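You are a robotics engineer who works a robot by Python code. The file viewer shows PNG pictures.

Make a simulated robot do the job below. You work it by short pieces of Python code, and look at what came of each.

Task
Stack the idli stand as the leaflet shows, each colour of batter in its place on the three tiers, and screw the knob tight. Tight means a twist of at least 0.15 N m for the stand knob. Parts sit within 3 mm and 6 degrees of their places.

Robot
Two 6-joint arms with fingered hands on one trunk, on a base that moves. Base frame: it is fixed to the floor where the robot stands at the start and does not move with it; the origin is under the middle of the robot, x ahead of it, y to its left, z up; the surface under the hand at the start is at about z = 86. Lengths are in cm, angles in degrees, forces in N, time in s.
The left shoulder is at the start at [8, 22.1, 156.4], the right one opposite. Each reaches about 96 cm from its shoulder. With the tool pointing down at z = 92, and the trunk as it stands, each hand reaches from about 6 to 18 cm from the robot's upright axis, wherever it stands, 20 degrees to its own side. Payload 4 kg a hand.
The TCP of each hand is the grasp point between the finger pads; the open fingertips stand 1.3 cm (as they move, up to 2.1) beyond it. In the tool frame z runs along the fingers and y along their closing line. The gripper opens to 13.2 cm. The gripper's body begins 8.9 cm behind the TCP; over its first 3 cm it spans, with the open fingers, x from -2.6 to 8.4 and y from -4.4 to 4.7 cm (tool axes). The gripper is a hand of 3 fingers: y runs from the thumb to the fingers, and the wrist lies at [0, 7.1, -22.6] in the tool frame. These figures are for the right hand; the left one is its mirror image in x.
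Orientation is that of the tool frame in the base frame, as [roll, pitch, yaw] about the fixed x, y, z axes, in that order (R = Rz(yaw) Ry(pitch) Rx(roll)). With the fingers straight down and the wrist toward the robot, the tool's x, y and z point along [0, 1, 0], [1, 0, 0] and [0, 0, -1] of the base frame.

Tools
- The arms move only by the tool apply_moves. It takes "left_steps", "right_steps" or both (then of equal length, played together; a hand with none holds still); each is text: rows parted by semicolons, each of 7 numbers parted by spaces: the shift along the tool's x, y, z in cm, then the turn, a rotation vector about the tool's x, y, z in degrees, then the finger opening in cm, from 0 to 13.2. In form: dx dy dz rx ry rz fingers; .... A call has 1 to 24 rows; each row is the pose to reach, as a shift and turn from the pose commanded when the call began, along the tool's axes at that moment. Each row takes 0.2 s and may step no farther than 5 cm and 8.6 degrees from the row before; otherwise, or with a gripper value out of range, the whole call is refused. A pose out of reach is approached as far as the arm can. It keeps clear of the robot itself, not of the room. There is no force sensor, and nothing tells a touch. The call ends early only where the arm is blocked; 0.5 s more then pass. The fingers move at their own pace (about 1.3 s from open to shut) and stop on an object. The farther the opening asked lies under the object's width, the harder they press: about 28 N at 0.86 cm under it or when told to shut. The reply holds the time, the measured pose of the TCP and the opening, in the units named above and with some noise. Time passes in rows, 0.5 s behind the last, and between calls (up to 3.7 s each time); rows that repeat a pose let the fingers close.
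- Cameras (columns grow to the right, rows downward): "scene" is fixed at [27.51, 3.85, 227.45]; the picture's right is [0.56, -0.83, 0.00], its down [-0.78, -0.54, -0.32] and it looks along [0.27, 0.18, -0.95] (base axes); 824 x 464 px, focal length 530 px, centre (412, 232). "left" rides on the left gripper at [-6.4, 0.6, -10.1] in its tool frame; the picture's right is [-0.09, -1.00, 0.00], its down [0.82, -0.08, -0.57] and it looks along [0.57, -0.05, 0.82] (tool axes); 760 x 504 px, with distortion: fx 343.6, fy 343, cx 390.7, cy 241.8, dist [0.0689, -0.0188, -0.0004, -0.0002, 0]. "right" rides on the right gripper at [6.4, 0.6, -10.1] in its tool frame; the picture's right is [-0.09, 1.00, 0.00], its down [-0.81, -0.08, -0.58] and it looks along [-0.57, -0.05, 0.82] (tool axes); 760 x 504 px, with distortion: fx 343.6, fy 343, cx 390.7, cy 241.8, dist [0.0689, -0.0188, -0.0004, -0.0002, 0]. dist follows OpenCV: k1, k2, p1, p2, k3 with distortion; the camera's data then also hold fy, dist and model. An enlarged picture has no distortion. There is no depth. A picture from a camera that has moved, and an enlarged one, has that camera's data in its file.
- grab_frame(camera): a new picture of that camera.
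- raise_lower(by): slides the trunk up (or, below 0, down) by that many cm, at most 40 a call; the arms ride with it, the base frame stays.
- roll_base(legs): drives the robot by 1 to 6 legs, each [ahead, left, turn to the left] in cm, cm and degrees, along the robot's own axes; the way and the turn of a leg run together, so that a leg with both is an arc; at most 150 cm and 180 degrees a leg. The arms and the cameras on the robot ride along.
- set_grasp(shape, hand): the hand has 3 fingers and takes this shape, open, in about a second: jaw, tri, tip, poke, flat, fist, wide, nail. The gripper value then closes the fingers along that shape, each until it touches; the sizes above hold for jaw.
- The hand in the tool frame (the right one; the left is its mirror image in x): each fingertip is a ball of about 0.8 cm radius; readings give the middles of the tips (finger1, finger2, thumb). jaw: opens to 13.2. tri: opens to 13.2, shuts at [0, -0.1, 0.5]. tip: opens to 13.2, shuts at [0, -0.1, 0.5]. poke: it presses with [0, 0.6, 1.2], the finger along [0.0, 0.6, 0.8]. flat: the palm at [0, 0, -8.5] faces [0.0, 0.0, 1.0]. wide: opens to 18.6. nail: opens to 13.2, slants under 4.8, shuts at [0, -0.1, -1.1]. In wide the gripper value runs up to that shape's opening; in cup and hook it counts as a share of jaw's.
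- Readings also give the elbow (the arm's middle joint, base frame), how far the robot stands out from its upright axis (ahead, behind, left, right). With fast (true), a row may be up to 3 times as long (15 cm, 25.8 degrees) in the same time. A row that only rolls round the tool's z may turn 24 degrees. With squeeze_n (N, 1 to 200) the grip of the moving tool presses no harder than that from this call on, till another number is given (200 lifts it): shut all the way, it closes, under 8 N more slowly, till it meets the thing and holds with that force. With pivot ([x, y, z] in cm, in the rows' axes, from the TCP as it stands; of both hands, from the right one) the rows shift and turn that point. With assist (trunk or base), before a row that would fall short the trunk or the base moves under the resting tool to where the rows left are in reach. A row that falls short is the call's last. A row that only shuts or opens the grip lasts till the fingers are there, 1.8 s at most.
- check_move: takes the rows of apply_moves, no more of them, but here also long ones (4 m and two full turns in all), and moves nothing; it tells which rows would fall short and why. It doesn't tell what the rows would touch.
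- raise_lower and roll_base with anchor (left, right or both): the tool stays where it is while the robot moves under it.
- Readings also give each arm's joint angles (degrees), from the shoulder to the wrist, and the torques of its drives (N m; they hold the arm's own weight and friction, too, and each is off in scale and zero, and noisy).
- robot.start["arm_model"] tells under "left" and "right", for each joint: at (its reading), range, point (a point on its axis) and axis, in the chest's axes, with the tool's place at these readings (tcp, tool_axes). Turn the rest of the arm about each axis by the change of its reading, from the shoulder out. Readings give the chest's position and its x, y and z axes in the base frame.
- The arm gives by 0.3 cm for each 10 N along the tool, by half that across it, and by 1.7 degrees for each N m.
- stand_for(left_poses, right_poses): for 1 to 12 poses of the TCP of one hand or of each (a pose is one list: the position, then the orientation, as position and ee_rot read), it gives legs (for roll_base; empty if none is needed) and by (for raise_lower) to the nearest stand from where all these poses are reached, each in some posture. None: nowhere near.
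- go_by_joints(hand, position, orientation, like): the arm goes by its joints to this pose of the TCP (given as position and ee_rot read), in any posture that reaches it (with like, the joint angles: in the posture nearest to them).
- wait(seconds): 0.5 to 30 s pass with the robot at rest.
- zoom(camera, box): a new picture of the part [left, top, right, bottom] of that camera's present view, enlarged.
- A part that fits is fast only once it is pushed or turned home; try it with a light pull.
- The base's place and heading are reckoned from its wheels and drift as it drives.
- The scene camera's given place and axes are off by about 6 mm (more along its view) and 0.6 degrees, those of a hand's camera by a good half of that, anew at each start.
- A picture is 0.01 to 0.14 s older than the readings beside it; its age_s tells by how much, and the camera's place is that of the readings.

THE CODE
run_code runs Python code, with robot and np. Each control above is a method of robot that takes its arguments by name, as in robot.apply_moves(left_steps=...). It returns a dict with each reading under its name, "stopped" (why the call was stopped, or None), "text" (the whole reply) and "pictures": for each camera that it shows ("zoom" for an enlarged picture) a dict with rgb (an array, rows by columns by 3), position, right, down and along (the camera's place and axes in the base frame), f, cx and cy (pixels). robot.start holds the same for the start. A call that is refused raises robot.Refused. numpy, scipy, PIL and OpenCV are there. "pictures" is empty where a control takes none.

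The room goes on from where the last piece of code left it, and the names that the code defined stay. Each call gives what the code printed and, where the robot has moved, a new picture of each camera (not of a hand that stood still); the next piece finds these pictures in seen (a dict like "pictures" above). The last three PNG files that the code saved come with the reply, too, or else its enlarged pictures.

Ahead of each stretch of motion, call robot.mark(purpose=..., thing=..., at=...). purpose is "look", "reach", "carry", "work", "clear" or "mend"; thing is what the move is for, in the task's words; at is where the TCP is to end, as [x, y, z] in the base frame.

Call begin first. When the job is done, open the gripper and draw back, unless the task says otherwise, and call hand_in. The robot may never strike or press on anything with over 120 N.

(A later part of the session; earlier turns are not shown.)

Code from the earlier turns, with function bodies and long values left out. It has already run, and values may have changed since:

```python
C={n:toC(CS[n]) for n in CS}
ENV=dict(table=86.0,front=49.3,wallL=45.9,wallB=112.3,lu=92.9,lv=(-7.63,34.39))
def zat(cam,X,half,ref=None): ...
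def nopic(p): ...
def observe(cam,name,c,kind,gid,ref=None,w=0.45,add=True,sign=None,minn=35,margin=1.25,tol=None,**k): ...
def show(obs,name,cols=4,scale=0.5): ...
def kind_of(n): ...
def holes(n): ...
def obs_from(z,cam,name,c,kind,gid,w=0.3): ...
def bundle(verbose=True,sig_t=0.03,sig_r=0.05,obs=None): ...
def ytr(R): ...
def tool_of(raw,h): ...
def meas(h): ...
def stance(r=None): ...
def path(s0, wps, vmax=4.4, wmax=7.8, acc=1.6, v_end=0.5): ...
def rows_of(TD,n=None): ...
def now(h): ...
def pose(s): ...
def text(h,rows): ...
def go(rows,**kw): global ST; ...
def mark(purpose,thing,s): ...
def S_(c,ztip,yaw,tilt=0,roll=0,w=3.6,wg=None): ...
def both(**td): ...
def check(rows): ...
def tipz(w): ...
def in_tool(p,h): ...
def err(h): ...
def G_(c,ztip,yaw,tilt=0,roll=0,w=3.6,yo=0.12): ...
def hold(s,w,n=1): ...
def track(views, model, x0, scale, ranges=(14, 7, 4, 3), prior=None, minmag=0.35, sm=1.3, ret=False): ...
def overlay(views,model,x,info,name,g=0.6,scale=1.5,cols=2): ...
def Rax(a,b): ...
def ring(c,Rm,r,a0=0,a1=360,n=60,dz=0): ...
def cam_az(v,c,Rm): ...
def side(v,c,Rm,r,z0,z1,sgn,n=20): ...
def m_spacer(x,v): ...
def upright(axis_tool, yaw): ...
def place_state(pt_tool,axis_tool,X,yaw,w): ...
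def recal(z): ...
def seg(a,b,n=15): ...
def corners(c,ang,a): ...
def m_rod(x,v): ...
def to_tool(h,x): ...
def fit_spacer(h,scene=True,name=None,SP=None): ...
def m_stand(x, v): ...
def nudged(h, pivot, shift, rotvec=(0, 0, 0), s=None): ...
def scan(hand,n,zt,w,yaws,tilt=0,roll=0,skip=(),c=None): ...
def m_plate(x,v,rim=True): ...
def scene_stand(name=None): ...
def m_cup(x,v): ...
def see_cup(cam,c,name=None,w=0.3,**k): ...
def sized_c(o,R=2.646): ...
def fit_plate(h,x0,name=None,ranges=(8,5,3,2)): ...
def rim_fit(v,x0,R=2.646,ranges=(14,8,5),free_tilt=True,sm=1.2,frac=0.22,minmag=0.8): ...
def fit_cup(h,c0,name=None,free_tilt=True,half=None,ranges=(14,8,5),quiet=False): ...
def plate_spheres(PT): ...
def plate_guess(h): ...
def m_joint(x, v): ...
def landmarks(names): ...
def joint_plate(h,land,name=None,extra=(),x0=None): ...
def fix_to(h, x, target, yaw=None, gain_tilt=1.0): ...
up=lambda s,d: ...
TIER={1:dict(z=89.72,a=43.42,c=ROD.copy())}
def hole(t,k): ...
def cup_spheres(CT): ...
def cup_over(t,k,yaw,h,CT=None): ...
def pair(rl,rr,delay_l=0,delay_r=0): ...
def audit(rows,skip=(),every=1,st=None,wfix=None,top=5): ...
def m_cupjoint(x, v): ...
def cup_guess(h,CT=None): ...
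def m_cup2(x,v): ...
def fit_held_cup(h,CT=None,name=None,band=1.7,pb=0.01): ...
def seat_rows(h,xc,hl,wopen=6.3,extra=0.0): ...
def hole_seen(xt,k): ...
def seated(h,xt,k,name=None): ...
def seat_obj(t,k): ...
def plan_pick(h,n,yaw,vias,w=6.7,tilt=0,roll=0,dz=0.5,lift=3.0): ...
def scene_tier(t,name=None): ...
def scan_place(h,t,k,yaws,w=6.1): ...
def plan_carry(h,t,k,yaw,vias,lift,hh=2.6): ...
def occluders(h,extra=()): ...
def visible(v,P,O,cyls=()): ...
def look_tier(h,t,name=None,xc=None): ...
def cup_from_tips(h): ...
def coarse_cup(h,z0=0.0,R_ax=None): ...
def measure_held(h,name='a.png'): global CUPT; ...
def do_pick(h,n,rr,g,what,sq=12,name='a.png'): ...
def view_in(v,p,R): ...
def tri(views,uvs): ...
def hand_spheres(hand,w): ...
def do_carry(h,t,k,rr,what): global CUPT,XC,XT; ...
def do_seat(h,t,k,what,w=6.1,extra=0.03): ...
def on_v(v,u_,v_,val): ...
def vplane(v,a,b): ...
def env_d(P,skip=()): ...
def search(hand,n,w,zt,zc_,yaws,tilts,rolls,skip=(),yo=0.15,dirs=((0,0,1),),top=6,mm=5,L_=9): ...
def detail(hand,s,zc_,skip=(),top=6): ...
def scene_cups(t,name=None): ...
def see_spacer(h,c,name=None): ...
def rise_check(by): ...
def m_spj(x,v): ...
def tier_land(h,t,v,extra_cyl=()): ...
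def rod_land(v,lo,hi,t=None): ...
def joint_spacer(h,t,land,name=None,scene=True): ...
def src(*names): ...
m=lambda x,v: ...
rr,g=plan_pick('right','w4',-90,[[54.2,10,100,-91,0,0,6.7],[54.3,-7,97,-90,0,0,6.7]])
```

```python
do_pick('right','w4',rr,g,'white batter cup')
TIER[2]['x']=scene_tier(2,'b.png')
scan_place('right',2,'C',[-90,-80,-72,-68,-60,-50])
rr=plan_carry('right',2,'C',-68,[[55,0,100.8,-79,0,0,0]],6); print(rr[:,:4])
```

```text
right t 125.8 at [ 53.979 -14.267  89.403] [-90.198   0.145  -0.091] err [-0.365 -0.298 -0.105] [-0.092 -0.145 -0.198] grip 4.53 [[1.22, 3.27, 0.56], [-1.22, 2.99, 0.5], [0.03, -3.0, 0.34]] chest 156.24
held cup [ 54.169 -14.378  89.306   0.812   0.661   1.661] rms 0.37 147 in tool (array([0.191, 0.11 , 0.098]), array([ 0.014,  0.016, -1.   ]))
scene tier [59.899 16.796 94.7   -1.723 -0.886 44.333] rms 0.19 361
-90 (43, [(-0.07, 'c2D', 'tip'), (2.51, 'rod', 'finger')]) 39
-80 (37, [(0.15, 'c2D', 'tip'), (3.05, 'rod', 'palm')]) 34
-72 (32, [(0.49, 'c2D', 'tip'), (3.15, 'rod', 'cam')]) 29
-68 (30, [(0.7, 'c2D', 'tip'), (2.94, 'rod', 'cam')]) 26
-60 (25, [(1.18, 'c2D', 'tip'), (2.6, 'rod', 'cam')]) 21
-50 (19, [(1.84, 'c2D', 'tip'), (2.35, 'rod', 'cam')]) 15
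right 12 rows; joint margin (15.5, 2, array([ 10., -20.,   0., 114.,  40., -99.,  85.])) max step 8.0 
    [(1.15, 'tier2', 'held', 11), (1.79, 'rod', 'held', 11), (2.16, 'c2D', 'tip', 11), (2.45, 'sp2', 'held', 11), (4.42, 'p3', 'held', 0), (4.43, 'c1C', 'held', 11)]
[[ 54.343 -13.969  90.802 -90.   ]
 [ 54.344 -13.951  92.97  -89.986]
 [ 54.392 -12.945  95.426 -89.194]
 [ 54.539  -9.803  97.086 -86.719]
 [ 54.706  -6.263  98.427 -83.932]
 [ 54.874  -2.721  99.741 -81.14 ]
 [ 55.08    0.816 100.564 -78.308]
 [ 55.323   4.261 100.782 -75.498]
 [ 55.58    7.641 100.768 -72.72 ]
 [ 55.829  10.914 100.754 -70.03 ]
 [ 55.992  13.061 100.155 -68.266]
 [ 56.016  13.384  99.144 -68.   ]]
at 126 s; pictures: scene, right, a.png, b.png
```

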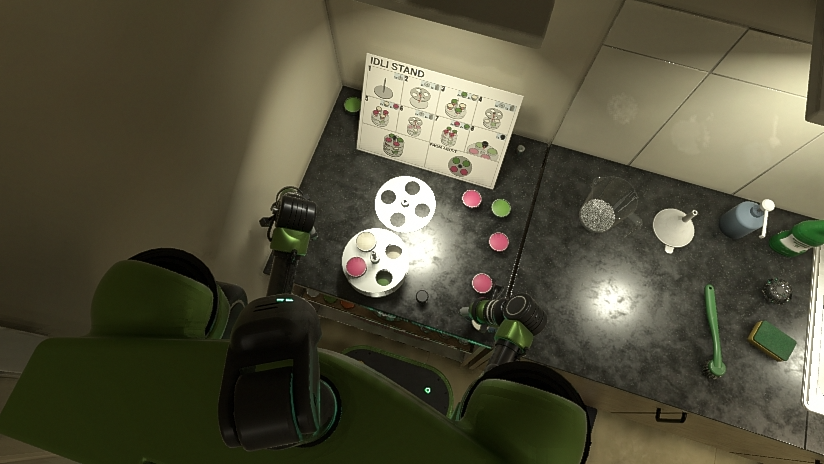

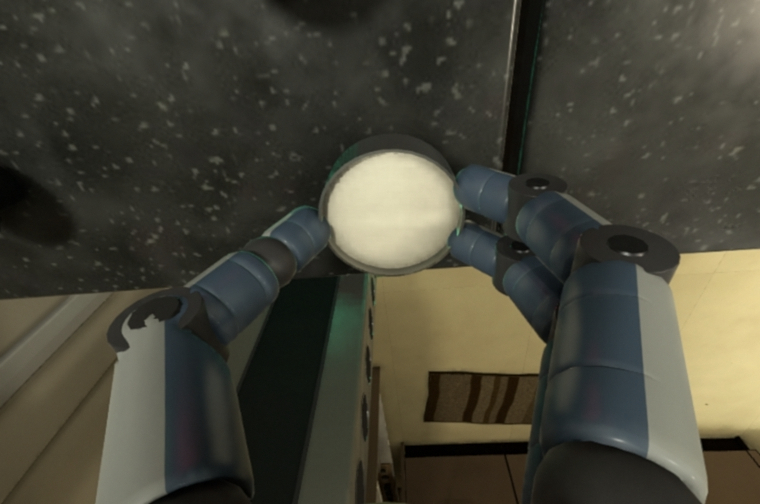

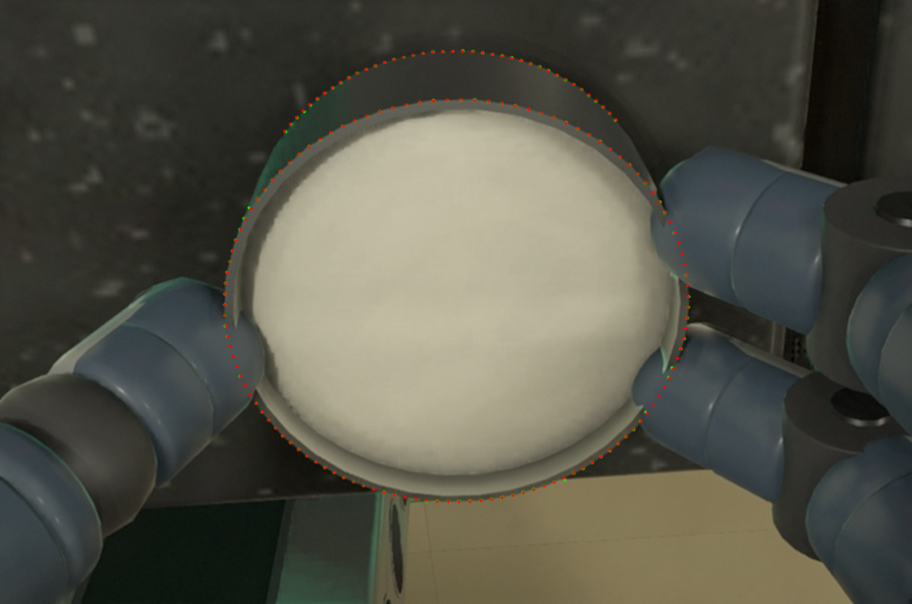

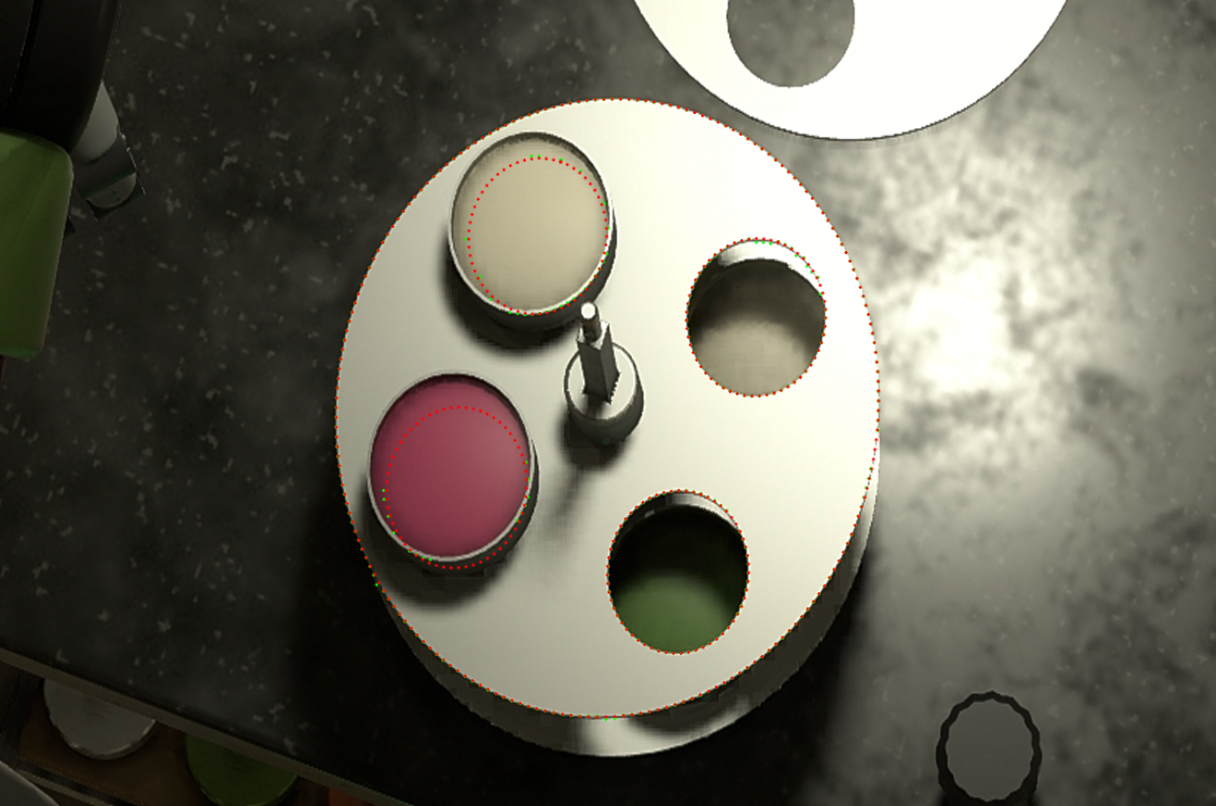

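```python
rr=plan_carry('right',2,'C',-65,[[55,0,100.8,-78,0,0,0]],6); do_carry('right',2,'C',rr,'white batter cup')
```

```text
right 12 rows; joint margin (15.5, 2, array([  10.,  -20.,    0.,  114.,   40., -100.,   85.])) max step 8.0 
    [(1.15, 'tier2', 'held', 11), (1.82, 'rod', 'held', 11), (2.24, 'c2D', 'tip', 11), (2.46, 'sp2', 'held', 11), (4.42, 'p3', 'held', 0), (4.43, 'c1C', 'held', 11)]
right t 128.8 at [55.661 12.845 99.188] [-65.098   0.949  -0.788] err [-0.354 -0.527  0.045] [ 0.161 -0.079 -0.096] grip 4.48 [[1.22, 3.27, 0.56], [-1.22, 2.99, 0.5], [0.03, -3.0, 0.34]] chest 156.18
held cup [55.911 12.834 99.066  0.368  0.521  1.699] rms 0.31 143 in tool (array([0.22 , 0.113, 0.127]), array([ 0.022,  0.023, -0.999]))
tier [59.767 16.677 94.709 -1.745 -0.918 44.39 ] shift [-0.132 -0.119  0.009] sd [0.013 0.012 0.02 ]
hole - band bottom [ 0.087  0.129 -2.605]
at 129 s; pictures: scene, right, a.png, b.png
```

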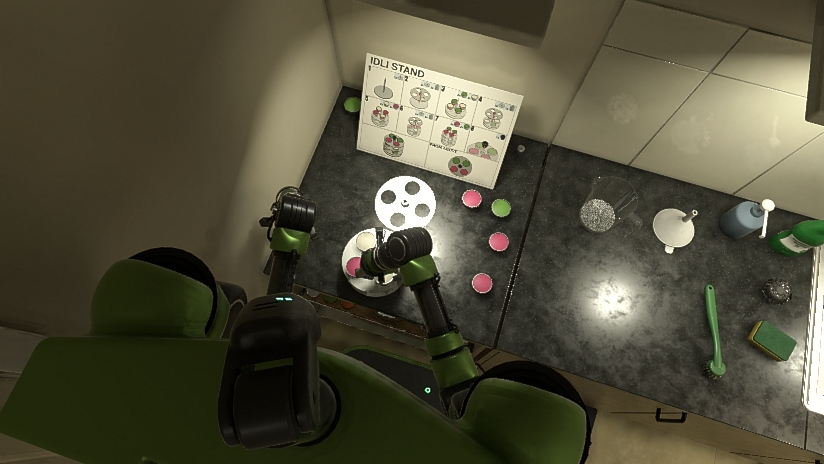

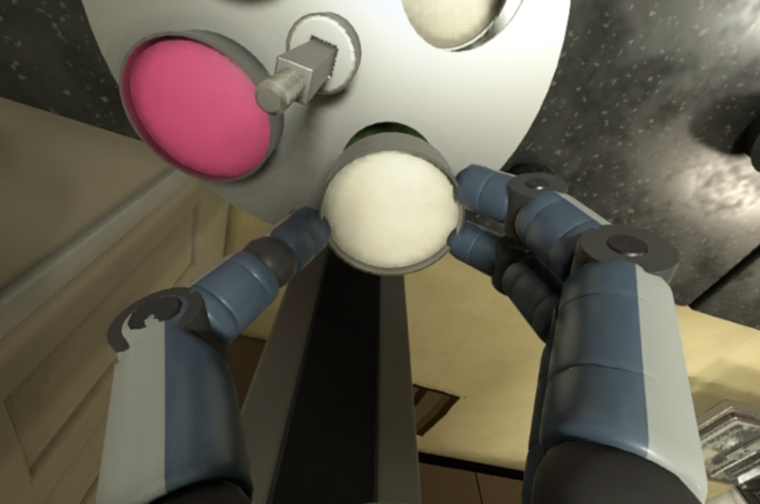

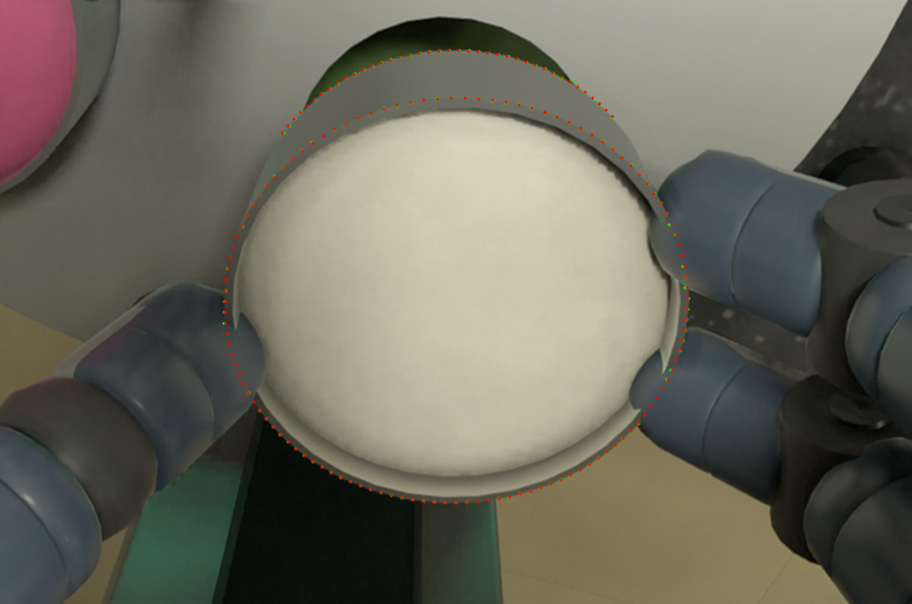

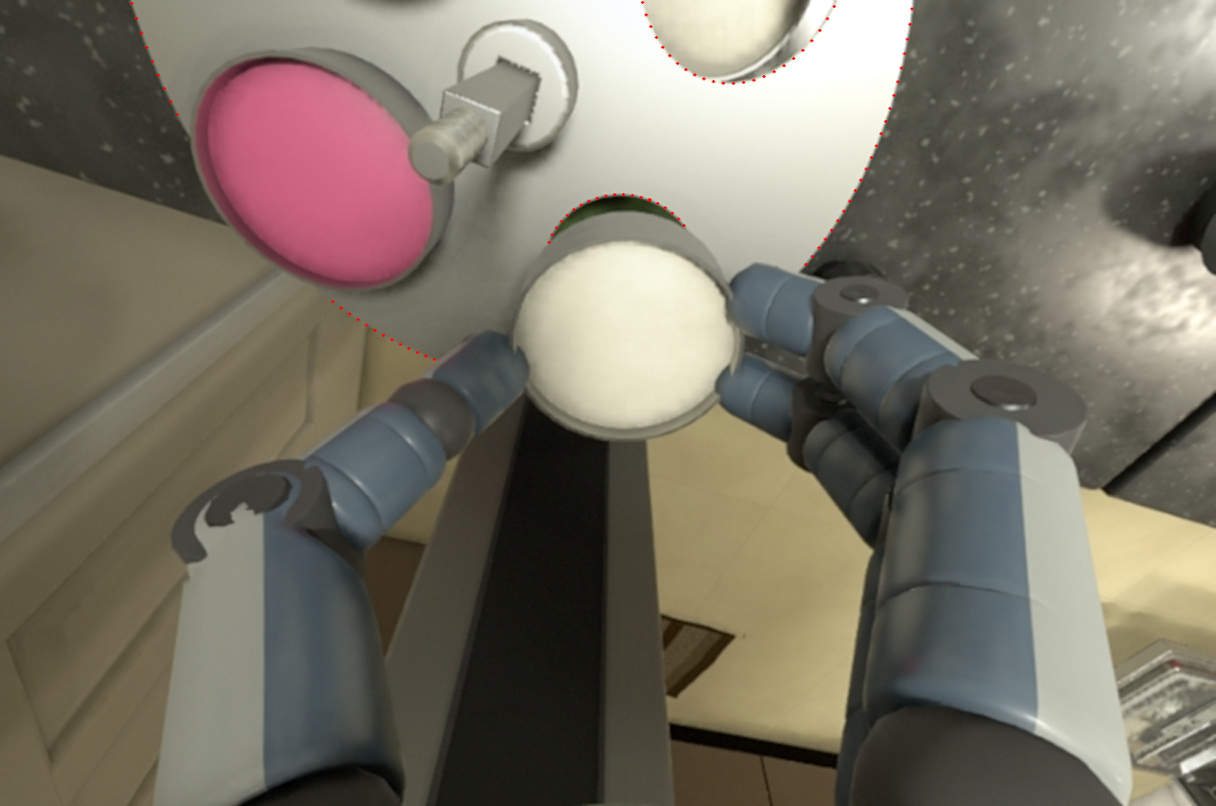

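```python
do_seat('right',2,'C','white batter cup',extra=0.10)
rr,g=plan_pick('right','p3',-100,[[59,0,99,-82,0,0,6.7]]); print(rr[:,:4])
```

```text
right t 130.7 at [55.812 13.295 96.508] [-65.132   1.467  -1.386] err [-0.272 -0.217  0.072] [ 0.206 -0.28  -0.14 ] grip 6.02 [[1.2, 3.79, 0.58], [-1.18, 3.74, 0.61], [-0.08, -3.89, 0.45]] chest 156.18
tier [59.832 16.869 94.763 -0.591 -0.763 44.429] shift [-0.067  0.072  0.063] sd [0.03  0.038 0.018]
cup - seat [-0.196  0.019 -0.318] tilt [ 0.175 -0.198] rms 0.37 147
right 11 rows; joint margin (22.1, 4, array([-17., -10.,   0., 111.,  39., -93., 104.])) max step 7.0 
    [(0.49, 'p3', 'tip', 10), (0.6, 'c2C', 'tip', 0), (0.78, 'c2D', 'tip', 0), (1.69, 'tier2', 'tip', 0), (3.74, 'rod', 'tip', 1), (6.79, 'c1C', 'tip', 3)]
[[  56.085   13.513   97.76   -64.991]
 [  56.401   12.046   99.389  -66.837]
 [  57.207    8.309   99.268  -71.541]
 [  58.065    4.35    99.135  -76.529]
 [  59.109    0.474   98.618  -81.705]
 [  60.437   -3.179   97.486  -87.069]
 [  61.948   -6.598   95.921  -92.472]
 [  63.396   -9.839   94.35   -97.615]
 [  64.023  -11.242   92.223  -99.842]
 [  64.067  -11.342   90.603 -100.   ]
 [  64.067  -11.342   89.508 -100.   ]
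 [  64.067  -11.342   89.508 -100.   ]]
at 131 s; pictures: scene, right, c.png
```

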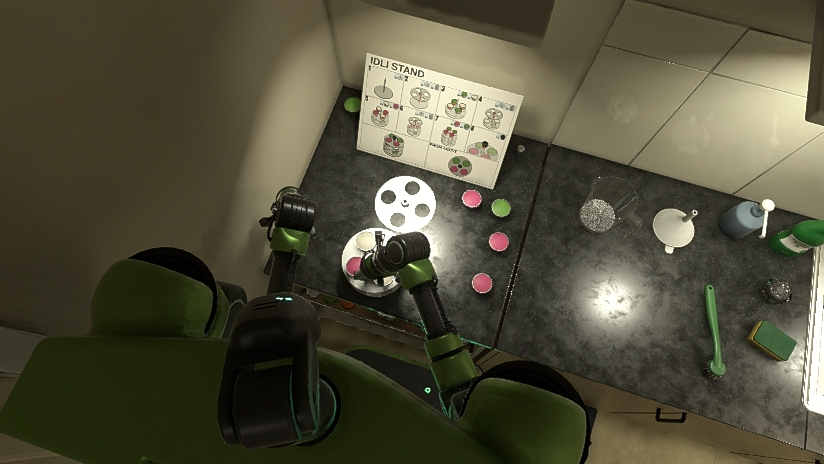

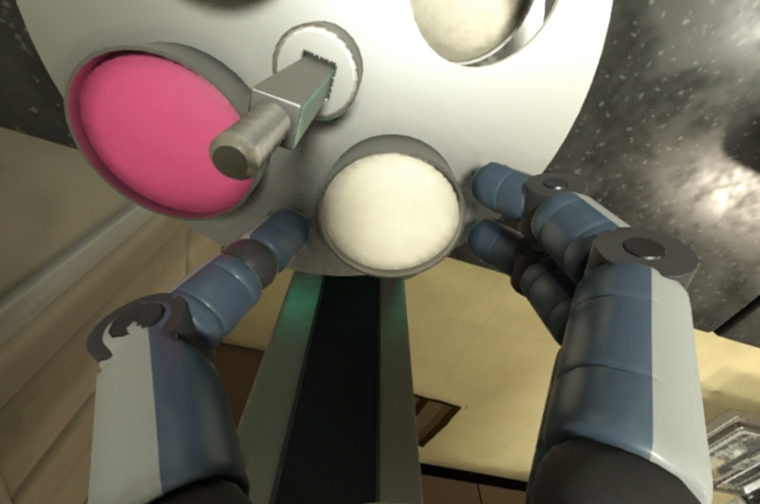

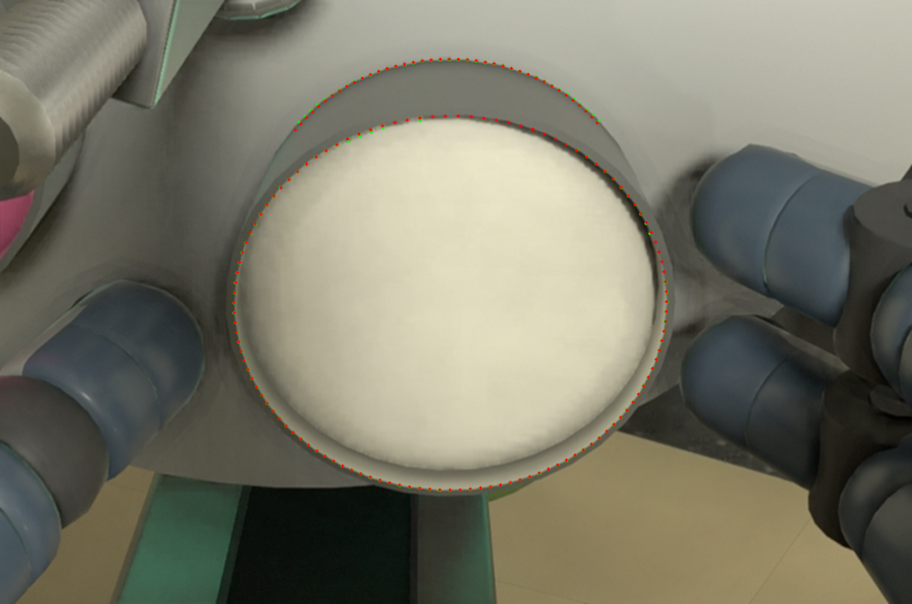

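```python
do_pick('right','p3',rr,g,'pink batter cup')
TIER[2]['x']=scene_tier(2,'b.png')
scan_place('right',2,'B',[-135,-125,-120,-115,-105])
rr=plan_carry('right',2,'B',-117,[[64,0,100.8,-108,0,0,0]],6); print(rr[:,:4])
```

```text
right t 134.7 at [ 63.694 -11.46   89.347] [-99.968  -0.137   0.152] err [-0.373 -0.118 -0.161] [0.173 0.109 0.032] grip 4.58 [[1.23, 3.35, 0.48], [-1.21, 2.99, 0.57], [-0.02, -3.11, 0.42]] chest 156.26
held cup [ 63.941 -11.541  89.36    0.3     0.484   1.656] rms 0.27 159 in tool (array([ 0.257,  0.037, -0.014]), array([ 0.007,  0.001, -1.   ]))
scene tier [59.918 16.837 94.7   -0.317 -0.688 44.203] rms 0.19 328
-135 (-2, [(0.63, 'c2C', 'tip'), (1.66, 'c2A', 'tip')]) -3
-125 (11, [(1.03, 'c2A', 'tip'), (1.26, 'c2C', 'tip')]) 10
-120 (18, [(0.74, 'c2A', 'tip'), (1.61, 'c2C', 'tip')]) 16
-115 (24, [(0.49, 'c2A', 'tip'), (1.97, 'c2C', 'tip')]) 22
-105 (36, [(0.12, 'c2A', 'tip'), (2.68, 'c2C', 'tip')]) 34
right 12 rows; joint margin (20.0, 11, array([-37.,   0.,   0., 101.,  17., -66., 152.])) max step 8.0 
    [(1.15, 'tier2', 'held', 11), (2.07, 'c2A', 'tip', 11), (2.1, 'rod', 'held', 11), (2.64, 'c2C', 'tip', 11), (2.65, 'sp2', 'held', 11), (4.43, 'c1B', 'held', 11)]
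[[  64.067  -11.342   90.705 -100.   ]
 [  64.067  -11.338   92.73  -100.003]
 [  64.063  -10.669   95.064 -100.475]
 [  64.048   -8.115   97.013 -102.276]
 [  64.029   -4.862   98.531 -104.571]
 [  64.      -1.587   99.912 -106.87 ]
 [  63.928    1.731  100.635 -109.153]
 [  63.819    4.974  100.738 -111.341]
 [  63.702    8.183  100.699 -113.497]
 [  63.591   11.226  100.654 -115.541]
 [  63.521   13.134   99.982 -116.823]
 [  63.511   13.398   99.034 -117.   ]]
at 135 s; pictures: scene, right, a.png, b.png
```

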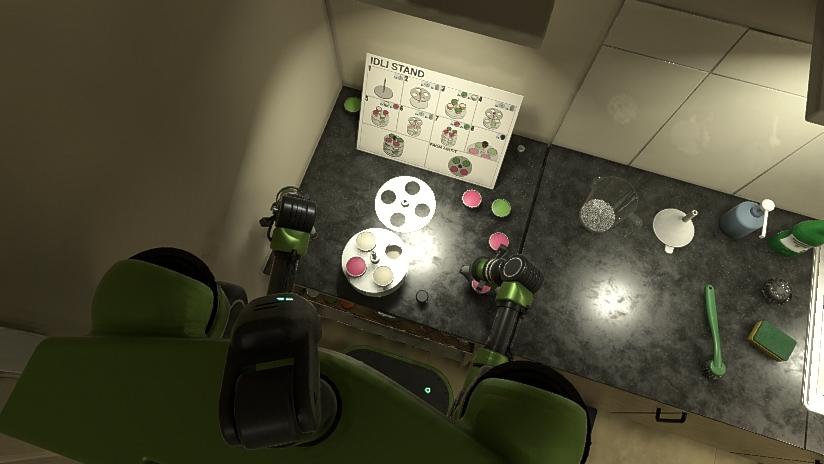

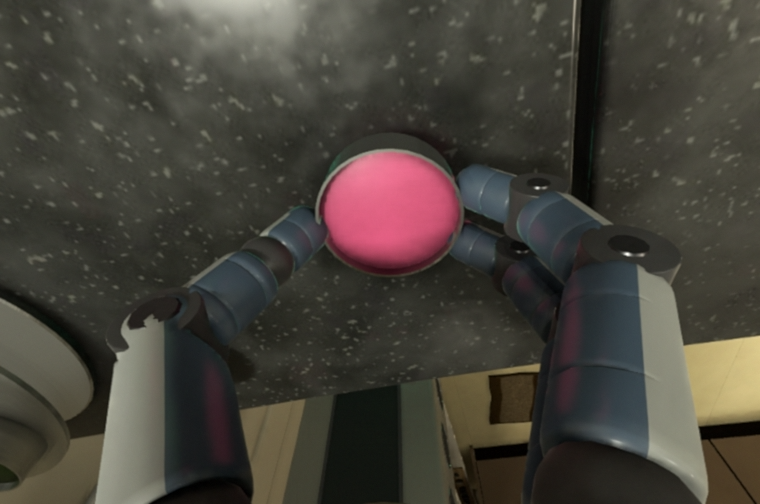

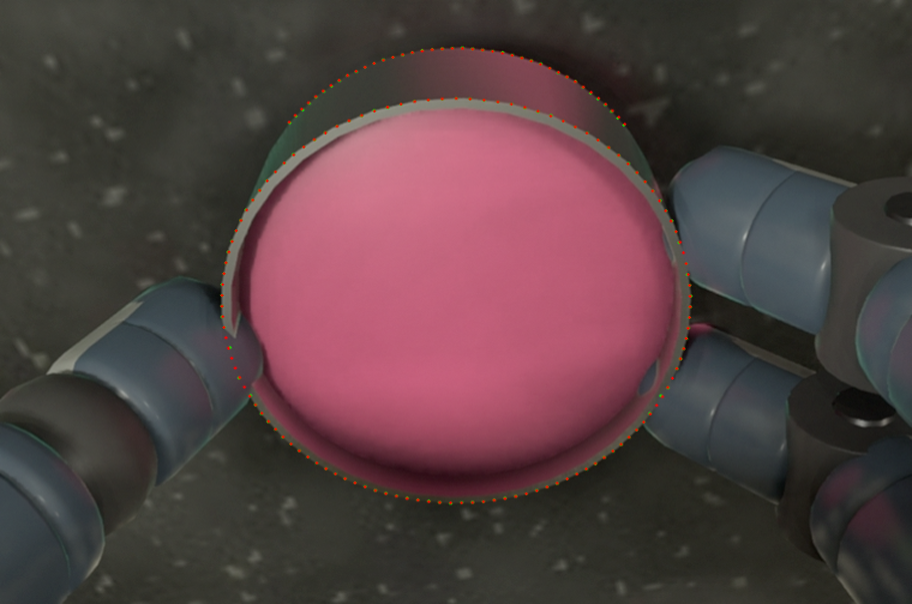

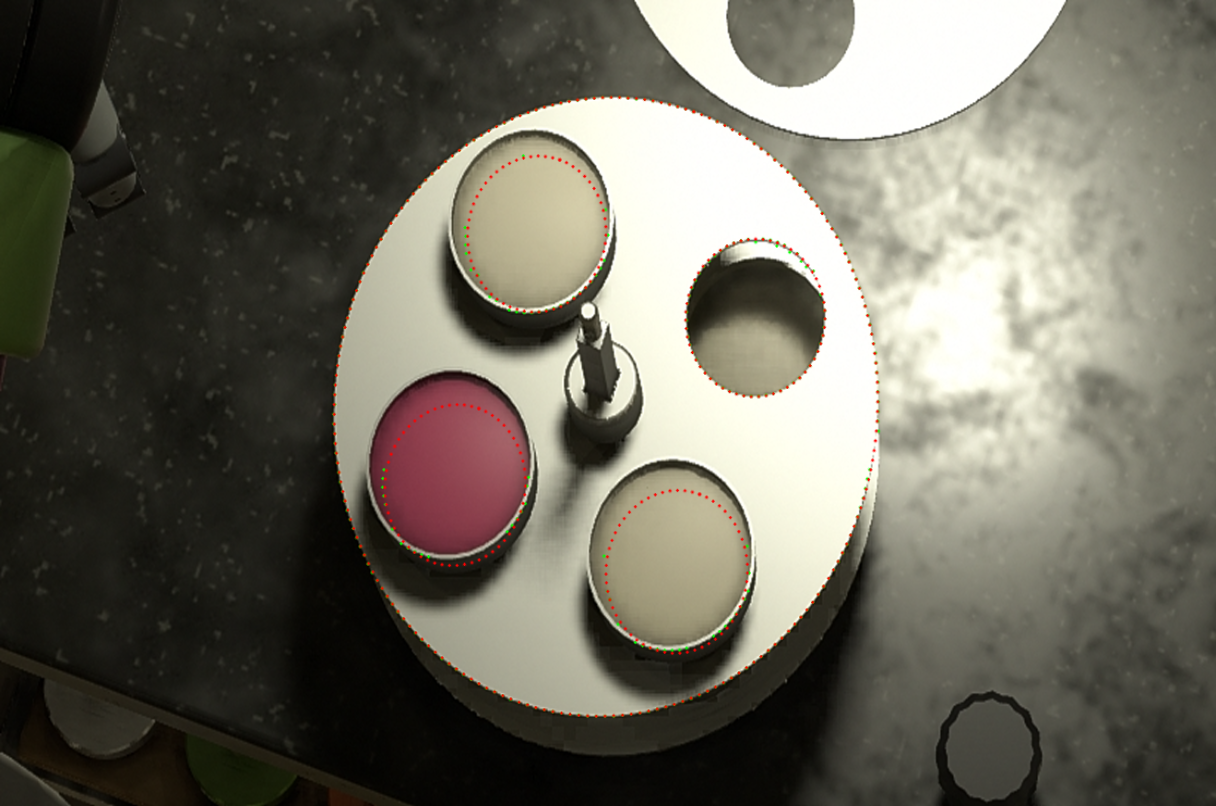

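```python
rr=plan_carry('right',2,'B',-119,[[64,0,100.8,-109,0,0,0]],6); do_carry('right',2,'B',rr,'pink batter cup')
```

```text
right 12 rows; joint margin (17.5, 11, array([-37.,   0.,   0., 101.,  16., -65., 154.])) max step 8.0 
    [(1.15, 'tier2', 'held', 11), (2.08, 'rod', 'held', 11), (2.11, 'c2A', 'tip', 11), (2.56, 'c2C', 'tip', 11), (2.64, 'sp2', 'held', 11), (4.43, 'c1B', 'held', 11)]
right t 137.8 at [63.312 13.347 99.12 ] [-119.015    0.281    0.097] err [-0.205 -0.058  0.085] [ 0.191  0.02  -0.015] grip 4.46 [[1.25, 3.24, 0.43], [-1.21, 2.99, 0.57], [-0.02, -3.11, 0.42]] chest 156.19
held cup [63.499 13.135 99.138  0.776 -0.101  1.656] rms 0.35 143 in tool (array([ 0.267,  0.094, -0.017]), array([ 0.01 ,  0.011, -1.   ]))
tier [59.993 16.964 94.593 -0.392 -0.799 43.894] shift [ 0.075  0.127 -0.107] sd [0.011 0.021 0.034]
hole - band bottom [ 0.161 -0.009 -2.768]
at 138 s; pictures: scene, right, a.png, b.png
```

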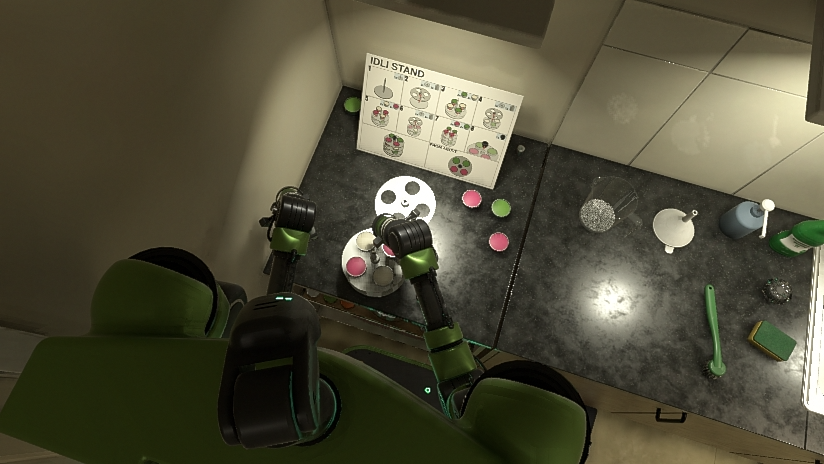

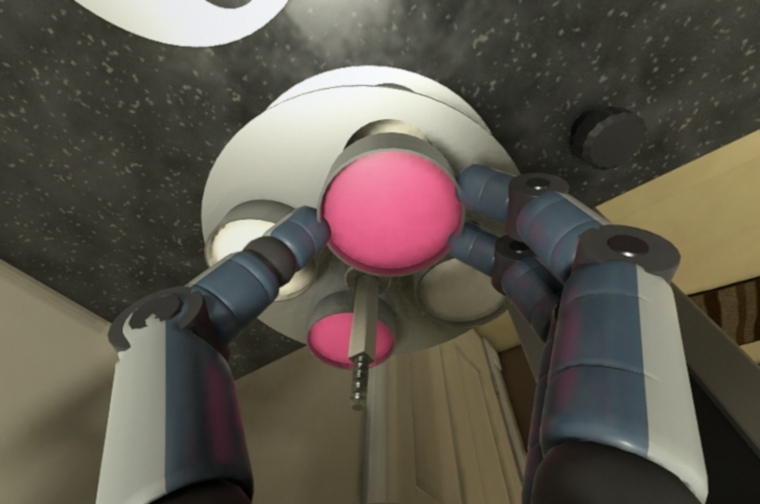

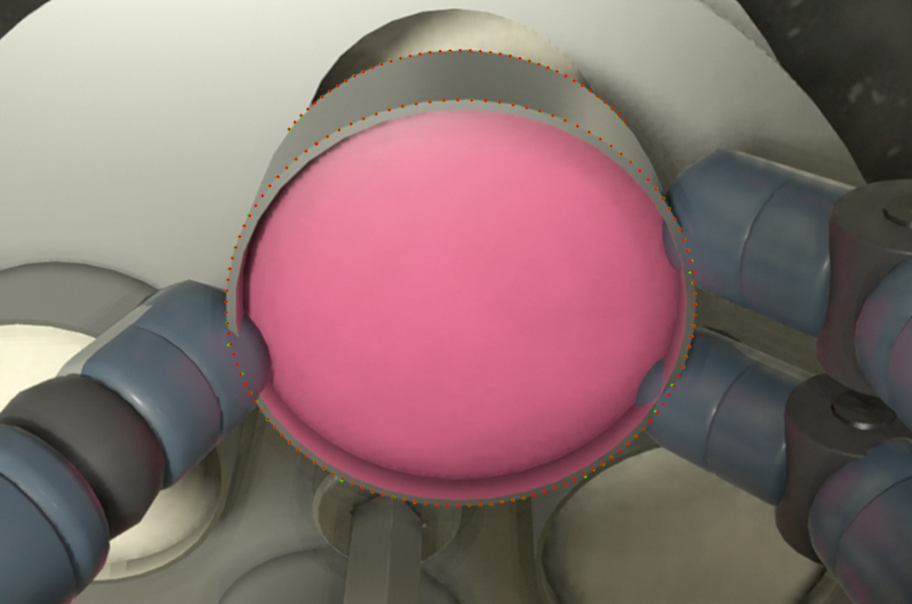

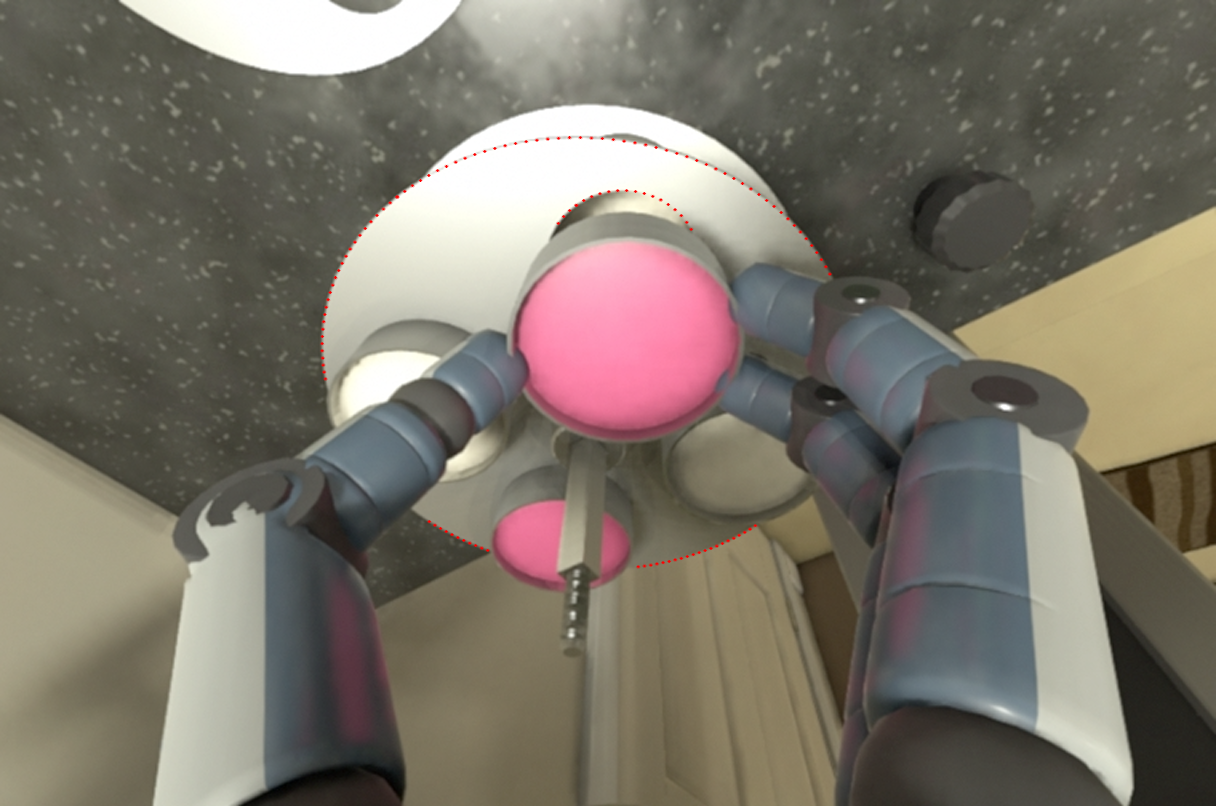

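```python
KV=[zat('right',[55.7,2.4,88.3],45)]
do_seat('right',2,'B','pink batter cup',extra=0.06)
KV.append(zat('right',[55.7,2.4,88.3],45)); KV.append(zat('scene',[55.7,2.4,88.3],20))
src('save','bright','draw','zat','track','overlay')
```

```text
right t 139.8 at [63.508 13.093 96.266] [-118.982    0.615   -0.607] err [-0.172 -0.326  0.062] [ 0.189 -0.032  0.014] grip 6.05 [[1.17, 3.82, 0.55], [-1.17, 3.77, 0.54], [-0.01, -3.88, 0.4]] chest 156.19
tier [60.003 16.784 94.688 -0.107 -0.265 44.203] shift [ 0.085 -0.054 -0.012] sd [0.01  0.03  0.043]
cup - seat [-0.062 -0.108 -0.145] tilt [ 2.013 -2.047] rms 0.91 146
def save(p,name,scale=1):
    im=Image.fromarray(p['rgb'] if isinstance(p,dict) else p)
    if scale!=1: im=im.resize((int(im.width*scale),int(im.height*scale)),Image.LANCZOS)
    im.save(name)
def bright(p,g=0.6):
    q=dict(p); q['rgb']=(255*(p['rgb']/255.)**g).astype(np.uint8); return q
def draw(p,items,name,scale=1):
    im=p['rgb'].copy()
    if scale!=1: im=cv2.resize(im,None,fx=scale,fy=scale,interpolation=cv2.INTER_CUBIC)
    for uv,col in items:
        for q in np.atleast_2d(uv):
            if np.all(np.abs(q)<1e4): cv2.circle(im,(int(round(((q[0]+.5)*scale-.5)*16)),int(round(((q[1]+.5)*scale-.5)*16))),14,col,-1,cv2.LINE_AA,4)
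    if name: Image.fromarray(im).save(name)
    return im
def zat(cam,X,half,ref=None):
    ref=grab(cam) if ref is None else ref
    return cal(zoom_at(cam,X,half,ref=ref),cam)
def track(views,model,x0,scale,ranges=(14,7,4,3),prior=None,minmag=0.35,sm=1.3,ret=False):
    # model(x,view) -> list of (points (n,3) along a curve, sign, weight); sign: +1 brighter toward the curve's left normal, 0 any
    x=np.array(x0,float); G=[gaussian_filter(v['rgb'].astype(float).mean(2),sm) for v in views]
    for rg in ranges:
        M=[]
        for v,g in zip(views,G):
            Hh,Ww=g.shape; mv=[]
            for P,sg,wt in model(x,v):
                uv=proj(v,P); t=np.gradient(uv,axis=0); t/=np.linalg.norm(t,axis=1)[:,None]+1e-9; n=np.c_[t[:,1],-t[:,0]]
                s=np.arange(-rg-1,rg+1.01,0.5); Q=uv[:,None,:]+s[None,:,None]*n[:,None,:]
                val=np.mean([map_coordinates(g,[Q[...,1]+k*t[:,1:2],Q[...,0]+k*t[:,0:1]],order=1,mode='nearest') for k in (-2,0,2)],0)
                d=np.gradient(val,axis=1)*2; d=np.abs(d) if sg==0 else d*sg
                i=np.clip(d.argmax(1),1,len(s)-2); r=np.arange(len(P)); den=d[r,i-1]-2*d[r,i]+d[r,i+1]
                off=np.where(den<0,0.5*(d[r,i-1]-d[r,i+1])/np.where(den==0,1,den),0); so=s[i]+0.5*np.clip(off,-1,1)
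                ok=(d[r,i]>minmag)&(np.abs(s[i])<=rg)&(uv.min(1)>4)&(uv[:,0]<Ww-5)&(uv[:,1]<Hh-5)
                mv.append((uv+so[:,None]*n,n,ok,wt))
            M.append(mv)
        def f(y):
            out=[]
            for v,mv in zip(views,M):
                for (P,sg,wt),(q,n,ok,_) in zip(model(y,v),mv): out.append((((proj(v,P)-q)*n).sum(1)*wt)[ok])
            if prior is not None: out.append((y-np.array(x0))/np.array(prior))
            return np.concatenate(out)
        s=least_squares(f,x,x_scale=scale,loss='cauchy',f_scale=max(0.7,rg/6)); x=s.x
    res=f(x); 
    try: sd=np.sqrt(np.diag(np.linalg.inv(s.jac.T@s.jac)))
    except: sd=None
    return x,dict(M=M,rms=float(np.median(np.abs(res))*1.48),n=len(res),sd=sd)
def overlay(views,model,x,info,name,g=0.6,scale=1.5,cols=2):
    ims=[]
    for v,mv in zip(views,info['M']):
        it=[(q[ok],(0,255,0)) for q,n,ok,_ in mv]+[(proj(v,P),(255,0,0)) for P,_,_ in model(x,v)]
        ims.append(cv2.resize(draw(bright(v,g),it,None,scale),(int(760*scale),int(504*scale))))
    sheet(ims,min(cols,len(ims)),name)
at 140 s; pictures: scene, right, c.png
```

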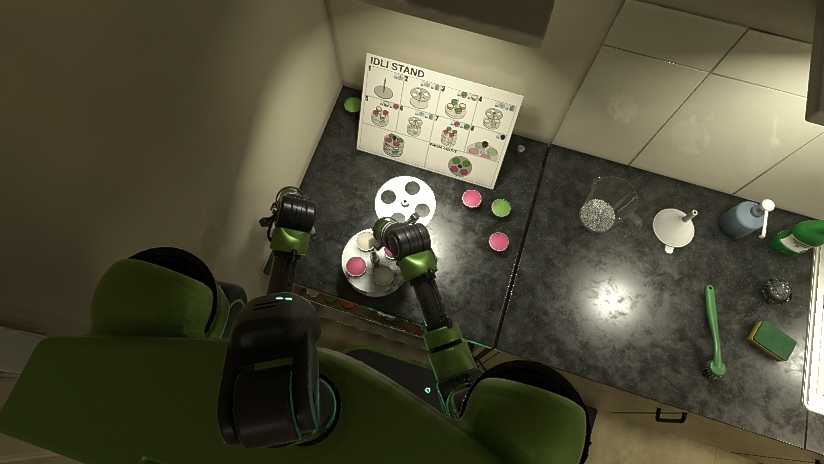

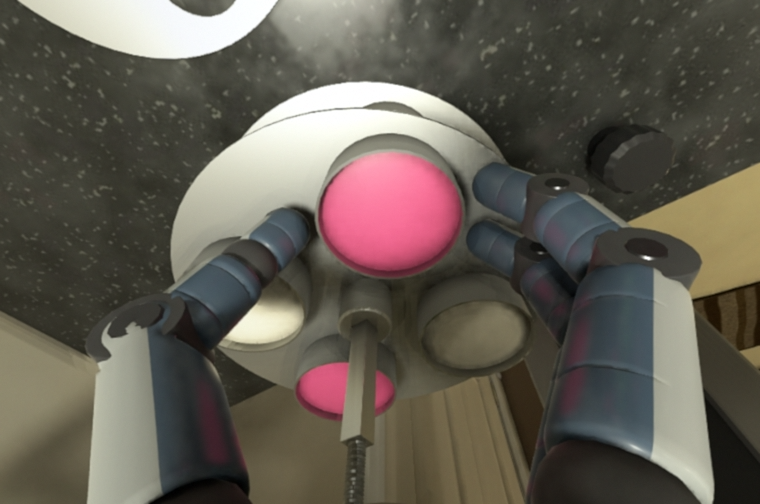

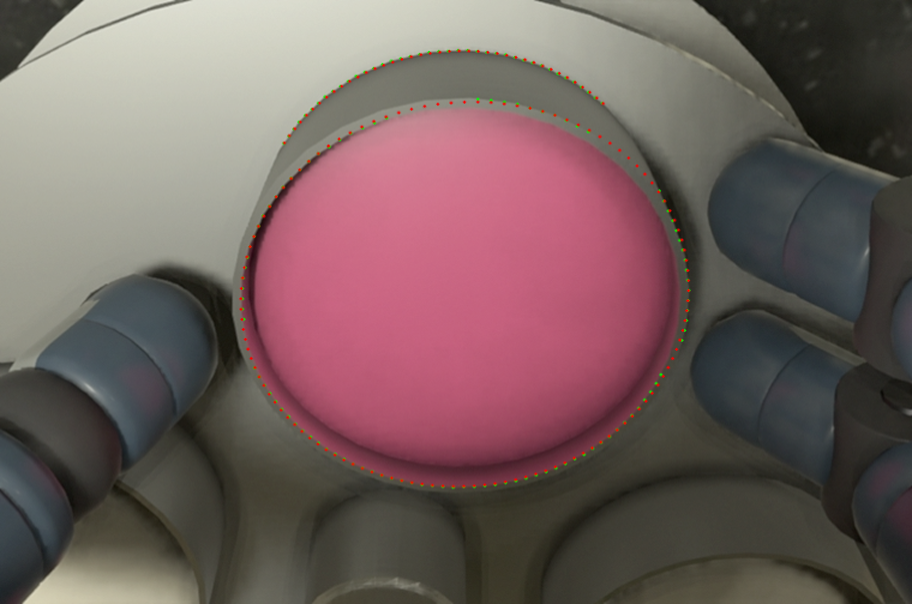

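```python
print(stance())
for zc in (124,127,130,133):
    print('chest',zc,'right s2'); search('right','s2',3.6,C['s2'][2]-0.75,zc,range(-175,-139,5),(-5,0,5),(0,5,10),top=3,yo=0.12)
for zc in (124,127,130):
    print('chest',zc,'left g1'); search('left','g1',6.0,C['g1'][2]-0.5,zc,range(-140,-114,5),(-3,0,3,5,8),(-3,0,2,4,7),top=4,yo=0.12)
```

```text
(np.float64(21.01177284677084), np.float64(6.114114967491508), 0.3000000000000007, 156.19)
chest 124 right s2
    (-140, 0, 10, 11, (1.24, 'wallB', array([0., 0., 1.])))
    (-145, 0, 10, 14, (1.03, 'wallB', array([0., 0., 1.])))
    (-150, 0, 10, 17, (0.84, 'leaflet', array([0., 0., 1.])))
chest 127 right s2
    (-140, 0, 10, 8, (1.24, 'wallB', array([0., 0., 1.])))
    (-145, 0, 10, 11, (1.03, 'wallB', array([0., 0., 1.])))
    (-150, 0, 10, 13, (0.84, 'leaflet', array([0., 0., 1.])))
chest 130 right s2
    (-145, 0, 10, 7, (1.03, 'wallB', array([0., 0., 1.])))
    (-150, 0, 10, 9, (0.84, 'leaflet', array([0., 0., 1.])))
    (-155, 0, 10, 11, (0.53, 'leaflet', array([0., 0., 1.])))
chest 133 right s2
    (-155, 0, 10, 7, (0.53, 'leaflet', array([0., 0., 1.])))
    (-160, -5, 10, 5, (0.43, 'wallB', array([0., 0., 1.])))
    (-140, 5, 10, 5, (0.43, 'leaflet', array([0., 0., 1.])))
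chest 124 left g1
    (-125, 8, 0, 9, (0.23, 'wallL', array([0., 0., 1.])))
    (-130, 5, 2, 9, (0.18, 'leaflet', array([0., 0., 1.])))
    (-130, 8, 4, 15, (0.21, 'leaflet', array([0., 0., 1.])))
    (-135, 3, 4, 11, (0.16, 'leaflet', array([0., 0., 1.])))
chest 127 left g1
    (-125, 8, 0, 6, (0.23, 'wallL', array([0., 0., 1.])))
    (-130, 5, 2, 6, (0.18, 'leaflet', array([0., 0., 1.])))
    (-130, 8, 4, 12, (0.21, 'leaflet', array([0., 0., 1.])))
    (-135, 3, 4, 8, (0.16, 'leaflet', array([0., 0., 1.])))
chest 130 left g1
    (-130, 8, 4, 9, (0.21, 'leaflet', array([0., 0., 1.])))
    (-125, 8, 2, 5, (0.14, 'leaflet', array([0., 0., 1.])))
    (-135, 5, 7, 10, (0.1, 'leaflet', array([0., 0., 1.])))
    (-140, 3, 7, 10, (0.08, 'wallL', array([0., 0., 1.])))
at 140 s; pictures: none, as the robot has not moved
```

```python
dirs=((0,0,1),(-1,0,0.3),(-1,-0.3,0.5),(-1,0,1))
for zc in (124,127,130):
    print('chest',zc,'right s2'); search('right','s2',3.6,C['s2'][2]-0.75,zc,range(-175,-139,5),(-5,0,5),(0,3,5,10),top=5,yo=0.12,dirs=dirs,L_=14)
for a in ((-160,0,5),(-160,0,10),(-165,0,5),(-170,0,0),(-160,0,0),(-150,0,10),(-150,0,5)):
    detail('right',G_(C['s2'],C['s2'][2]-0.75,*a,3.6),126,skip=('s2',),top=5)
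for a in ((-130,5,4),(-130,5,2),(-130,8,4),(-135,3,4),(-130,3,3)):
    detail('left',G_(C['g1'],C['g1'][2]-0.5,*a,6.0),126,skip=('g1',),top=7)
print(ENV)
```

```text
chest 124 right s2
    (-140, 0, 10, 11, (1.24, 'wallB', array([-0.86, -0.26,  0.43])))
    (-145, 0, 10, 14, (1.03, 'wallB', array([0., 0., 1.])))
    (-150, 0, 10, 17, (0.86, 'wallB', array([-0.96,  0.  ,  0.29])))
    (-140, 5, 10, 17, (0.85, 'leaflet', array([-0.86, -0.26,  0.43])))
    (-155, 0, 10, 19, (0.72, 'wallB', array([-0.86, -0.26,  0.43])))
chest 127 right s2
    (-140, 0, 10, 8, (1.24, 'wallB', array([-0.86, -0.26,  0.43])))
    (-145, 0, 10, 11, (1.03, 'wallB', array([0., 0., 1.])))
    (-150, 0, 10, 13, (0.86, 'wallB', array([-0.96,  0.  ,  0.29])))
    (-140, 5, 10, 14, (0.85, 'leaflet', array([-0.86, -0.26,  0.43])))
    (-155, 0, 10, 15, (0.72, 'wallB', array([-0.86, -0.26,  0.43])))
chest 130 right s2
    (-145, 0, 10, 7, (1.03, 'wallB', array([0., 0., 1.])))
    (-150, 0, 10, 9, (0.86, 'wallB', array([-0.96,  0.  ,  0.29])))
    (-140, 5, 10, 10, (0.85, 'leaflet', array([-0.86, -0.26,  0.43])))
    (-155, 0, 10, 11, (0.72, 'wallB', array([-0.86, -0.26,  0.43])))
    (-160, 0, 10, 13, (0.61, 'wallB', array([-0.86, -0.26,  0.43])))
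[-160.    0.    5.] margin 11 [(0.13, 'wallB', 'finger'), (1.38, 'leaflet', 'bar'), (1.76, 'wallB', 'tip'), (1.86, 'wallB', 'palm'), (1.89, 'leaflet', 'flange')]
[-160.    0.   10.] margin 15 [(0.61, 'wallB', 'finger'), (0.88, 'leaflet', 'bar'), (1.85, 'leaflet', 'band'), (1.94, 'wallB', 'tip'), (2.24, 'leaflet', 'flange')]
[-165.    0.    5.] margin 8 [(0.04, 'wallB', 'finger'), (1.57, 'leaflet', 'bar'), (1.67, 'wallB', 'tip'), (1.68, 'leaflet', 'flange'), (1.9, 'wallB', 'palm')]
[-170.    0.    0.] margin 1 [(-0.47, 'wallB', 'finger'), (1.04, 'wallB', 'palm'), (1.19, 'leaflet', 'flange'), (1.39, 'wallB', 'band'), (1.45, 'wallB', 'tip')]
[-160.    0.    0.] margin 2 [(-0.31, 'wallB', 'finger'), (1.0, 'wallB', 'palm'), (1.46, 'wallB', 'band'), (1.57, 'leaflet', 'flange'), (1.61, 'wallB', 'tip')]
[-150.    0.   10.] margin 14 [(0.86, 'wallB', 'finger'), (1.17, 'leaflet', 'bar'), (2.07, 'leaflet', 'band'), (2.17, 'wallB', 'tip'), (2.63, 'wallB', 'cam')]
[-150.    0.    5.] margin 7 [(0.42, 'wallB', 'finger'), (1.2, 'leaflet', 'bar'), (1.8, 'wallB', 'cam'), (1.85, 'wallB', 'palm'), (2.01, 'wallB', 'tip')]
[-130.    5.    4.] margin 10 [(0.45, 'leaflet', 'flange'), (0.56, 'wallL', 'cam'), (1.01, 'wallL', 'finger'), (1.4, 'leaflet', 'palm'), (1.76, 'leaflet', 'wrist'), (1.82, 'wallL', 'palm'), (2.06, 'leaflet', 'fore')]
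[-130.    5.    2.] margin 7 [(0.26, 'wallL', 'cam'), (0.63, 'leaflet', 'flange'), (0.87, 'wallL', 'finger'), (1.52, 'leaflet', 'wrist'), (1.54, 'wallL', 'palm'), (1.75, 'leaflet', 'palm'), (1.81, 'wallL', 'band')]
[-130.    8.    4.] margin 13 [(0.22, 'wallL', 'cam'), (0.82, 'wallL', 'finger'), (1.29, 'leaflet', 'flange'), (1.47, 'wallL', 'palm'), (1.7, 'leaflet', 'palm'), (1.73, 'wallL', 'band'), (2.19, 'wallL', 'tip')]
[-135.    3.    4.] margin 9 [(0.23, 'wallL', 'cam'), (0.26, 'leaflet', 'flange'), (1.38, 'leaflet', 'palm'), (1.39, 'wallL', 'finger'), (1.69, 'leaflet', 'wrist'), (1.99, 'leaflet', 'fore'), (2.09, 'wallL', 'palm')]
[-130.    3.    3.] margin 6 [(-0.04, 'leaflet', 'flange'), (0.65, 'wallL', 'cam'), (1.06, 'wallL', 'finger'), (1.13, 'leaflet', 'wrist'), (1.41, 'leaflet', 'palm'), (1.43, 'leaflet', 'fore'), (1.92, 'wallL', 'palm')]
{'table': 86.25, 'front': 49.0, 'wallL': 46.4, 'wallB': 112.3, 'lu': 91.9, 'lv': (-7.45, 34.52)}
at 140 s; pictures: none, as the robot has not moved
```

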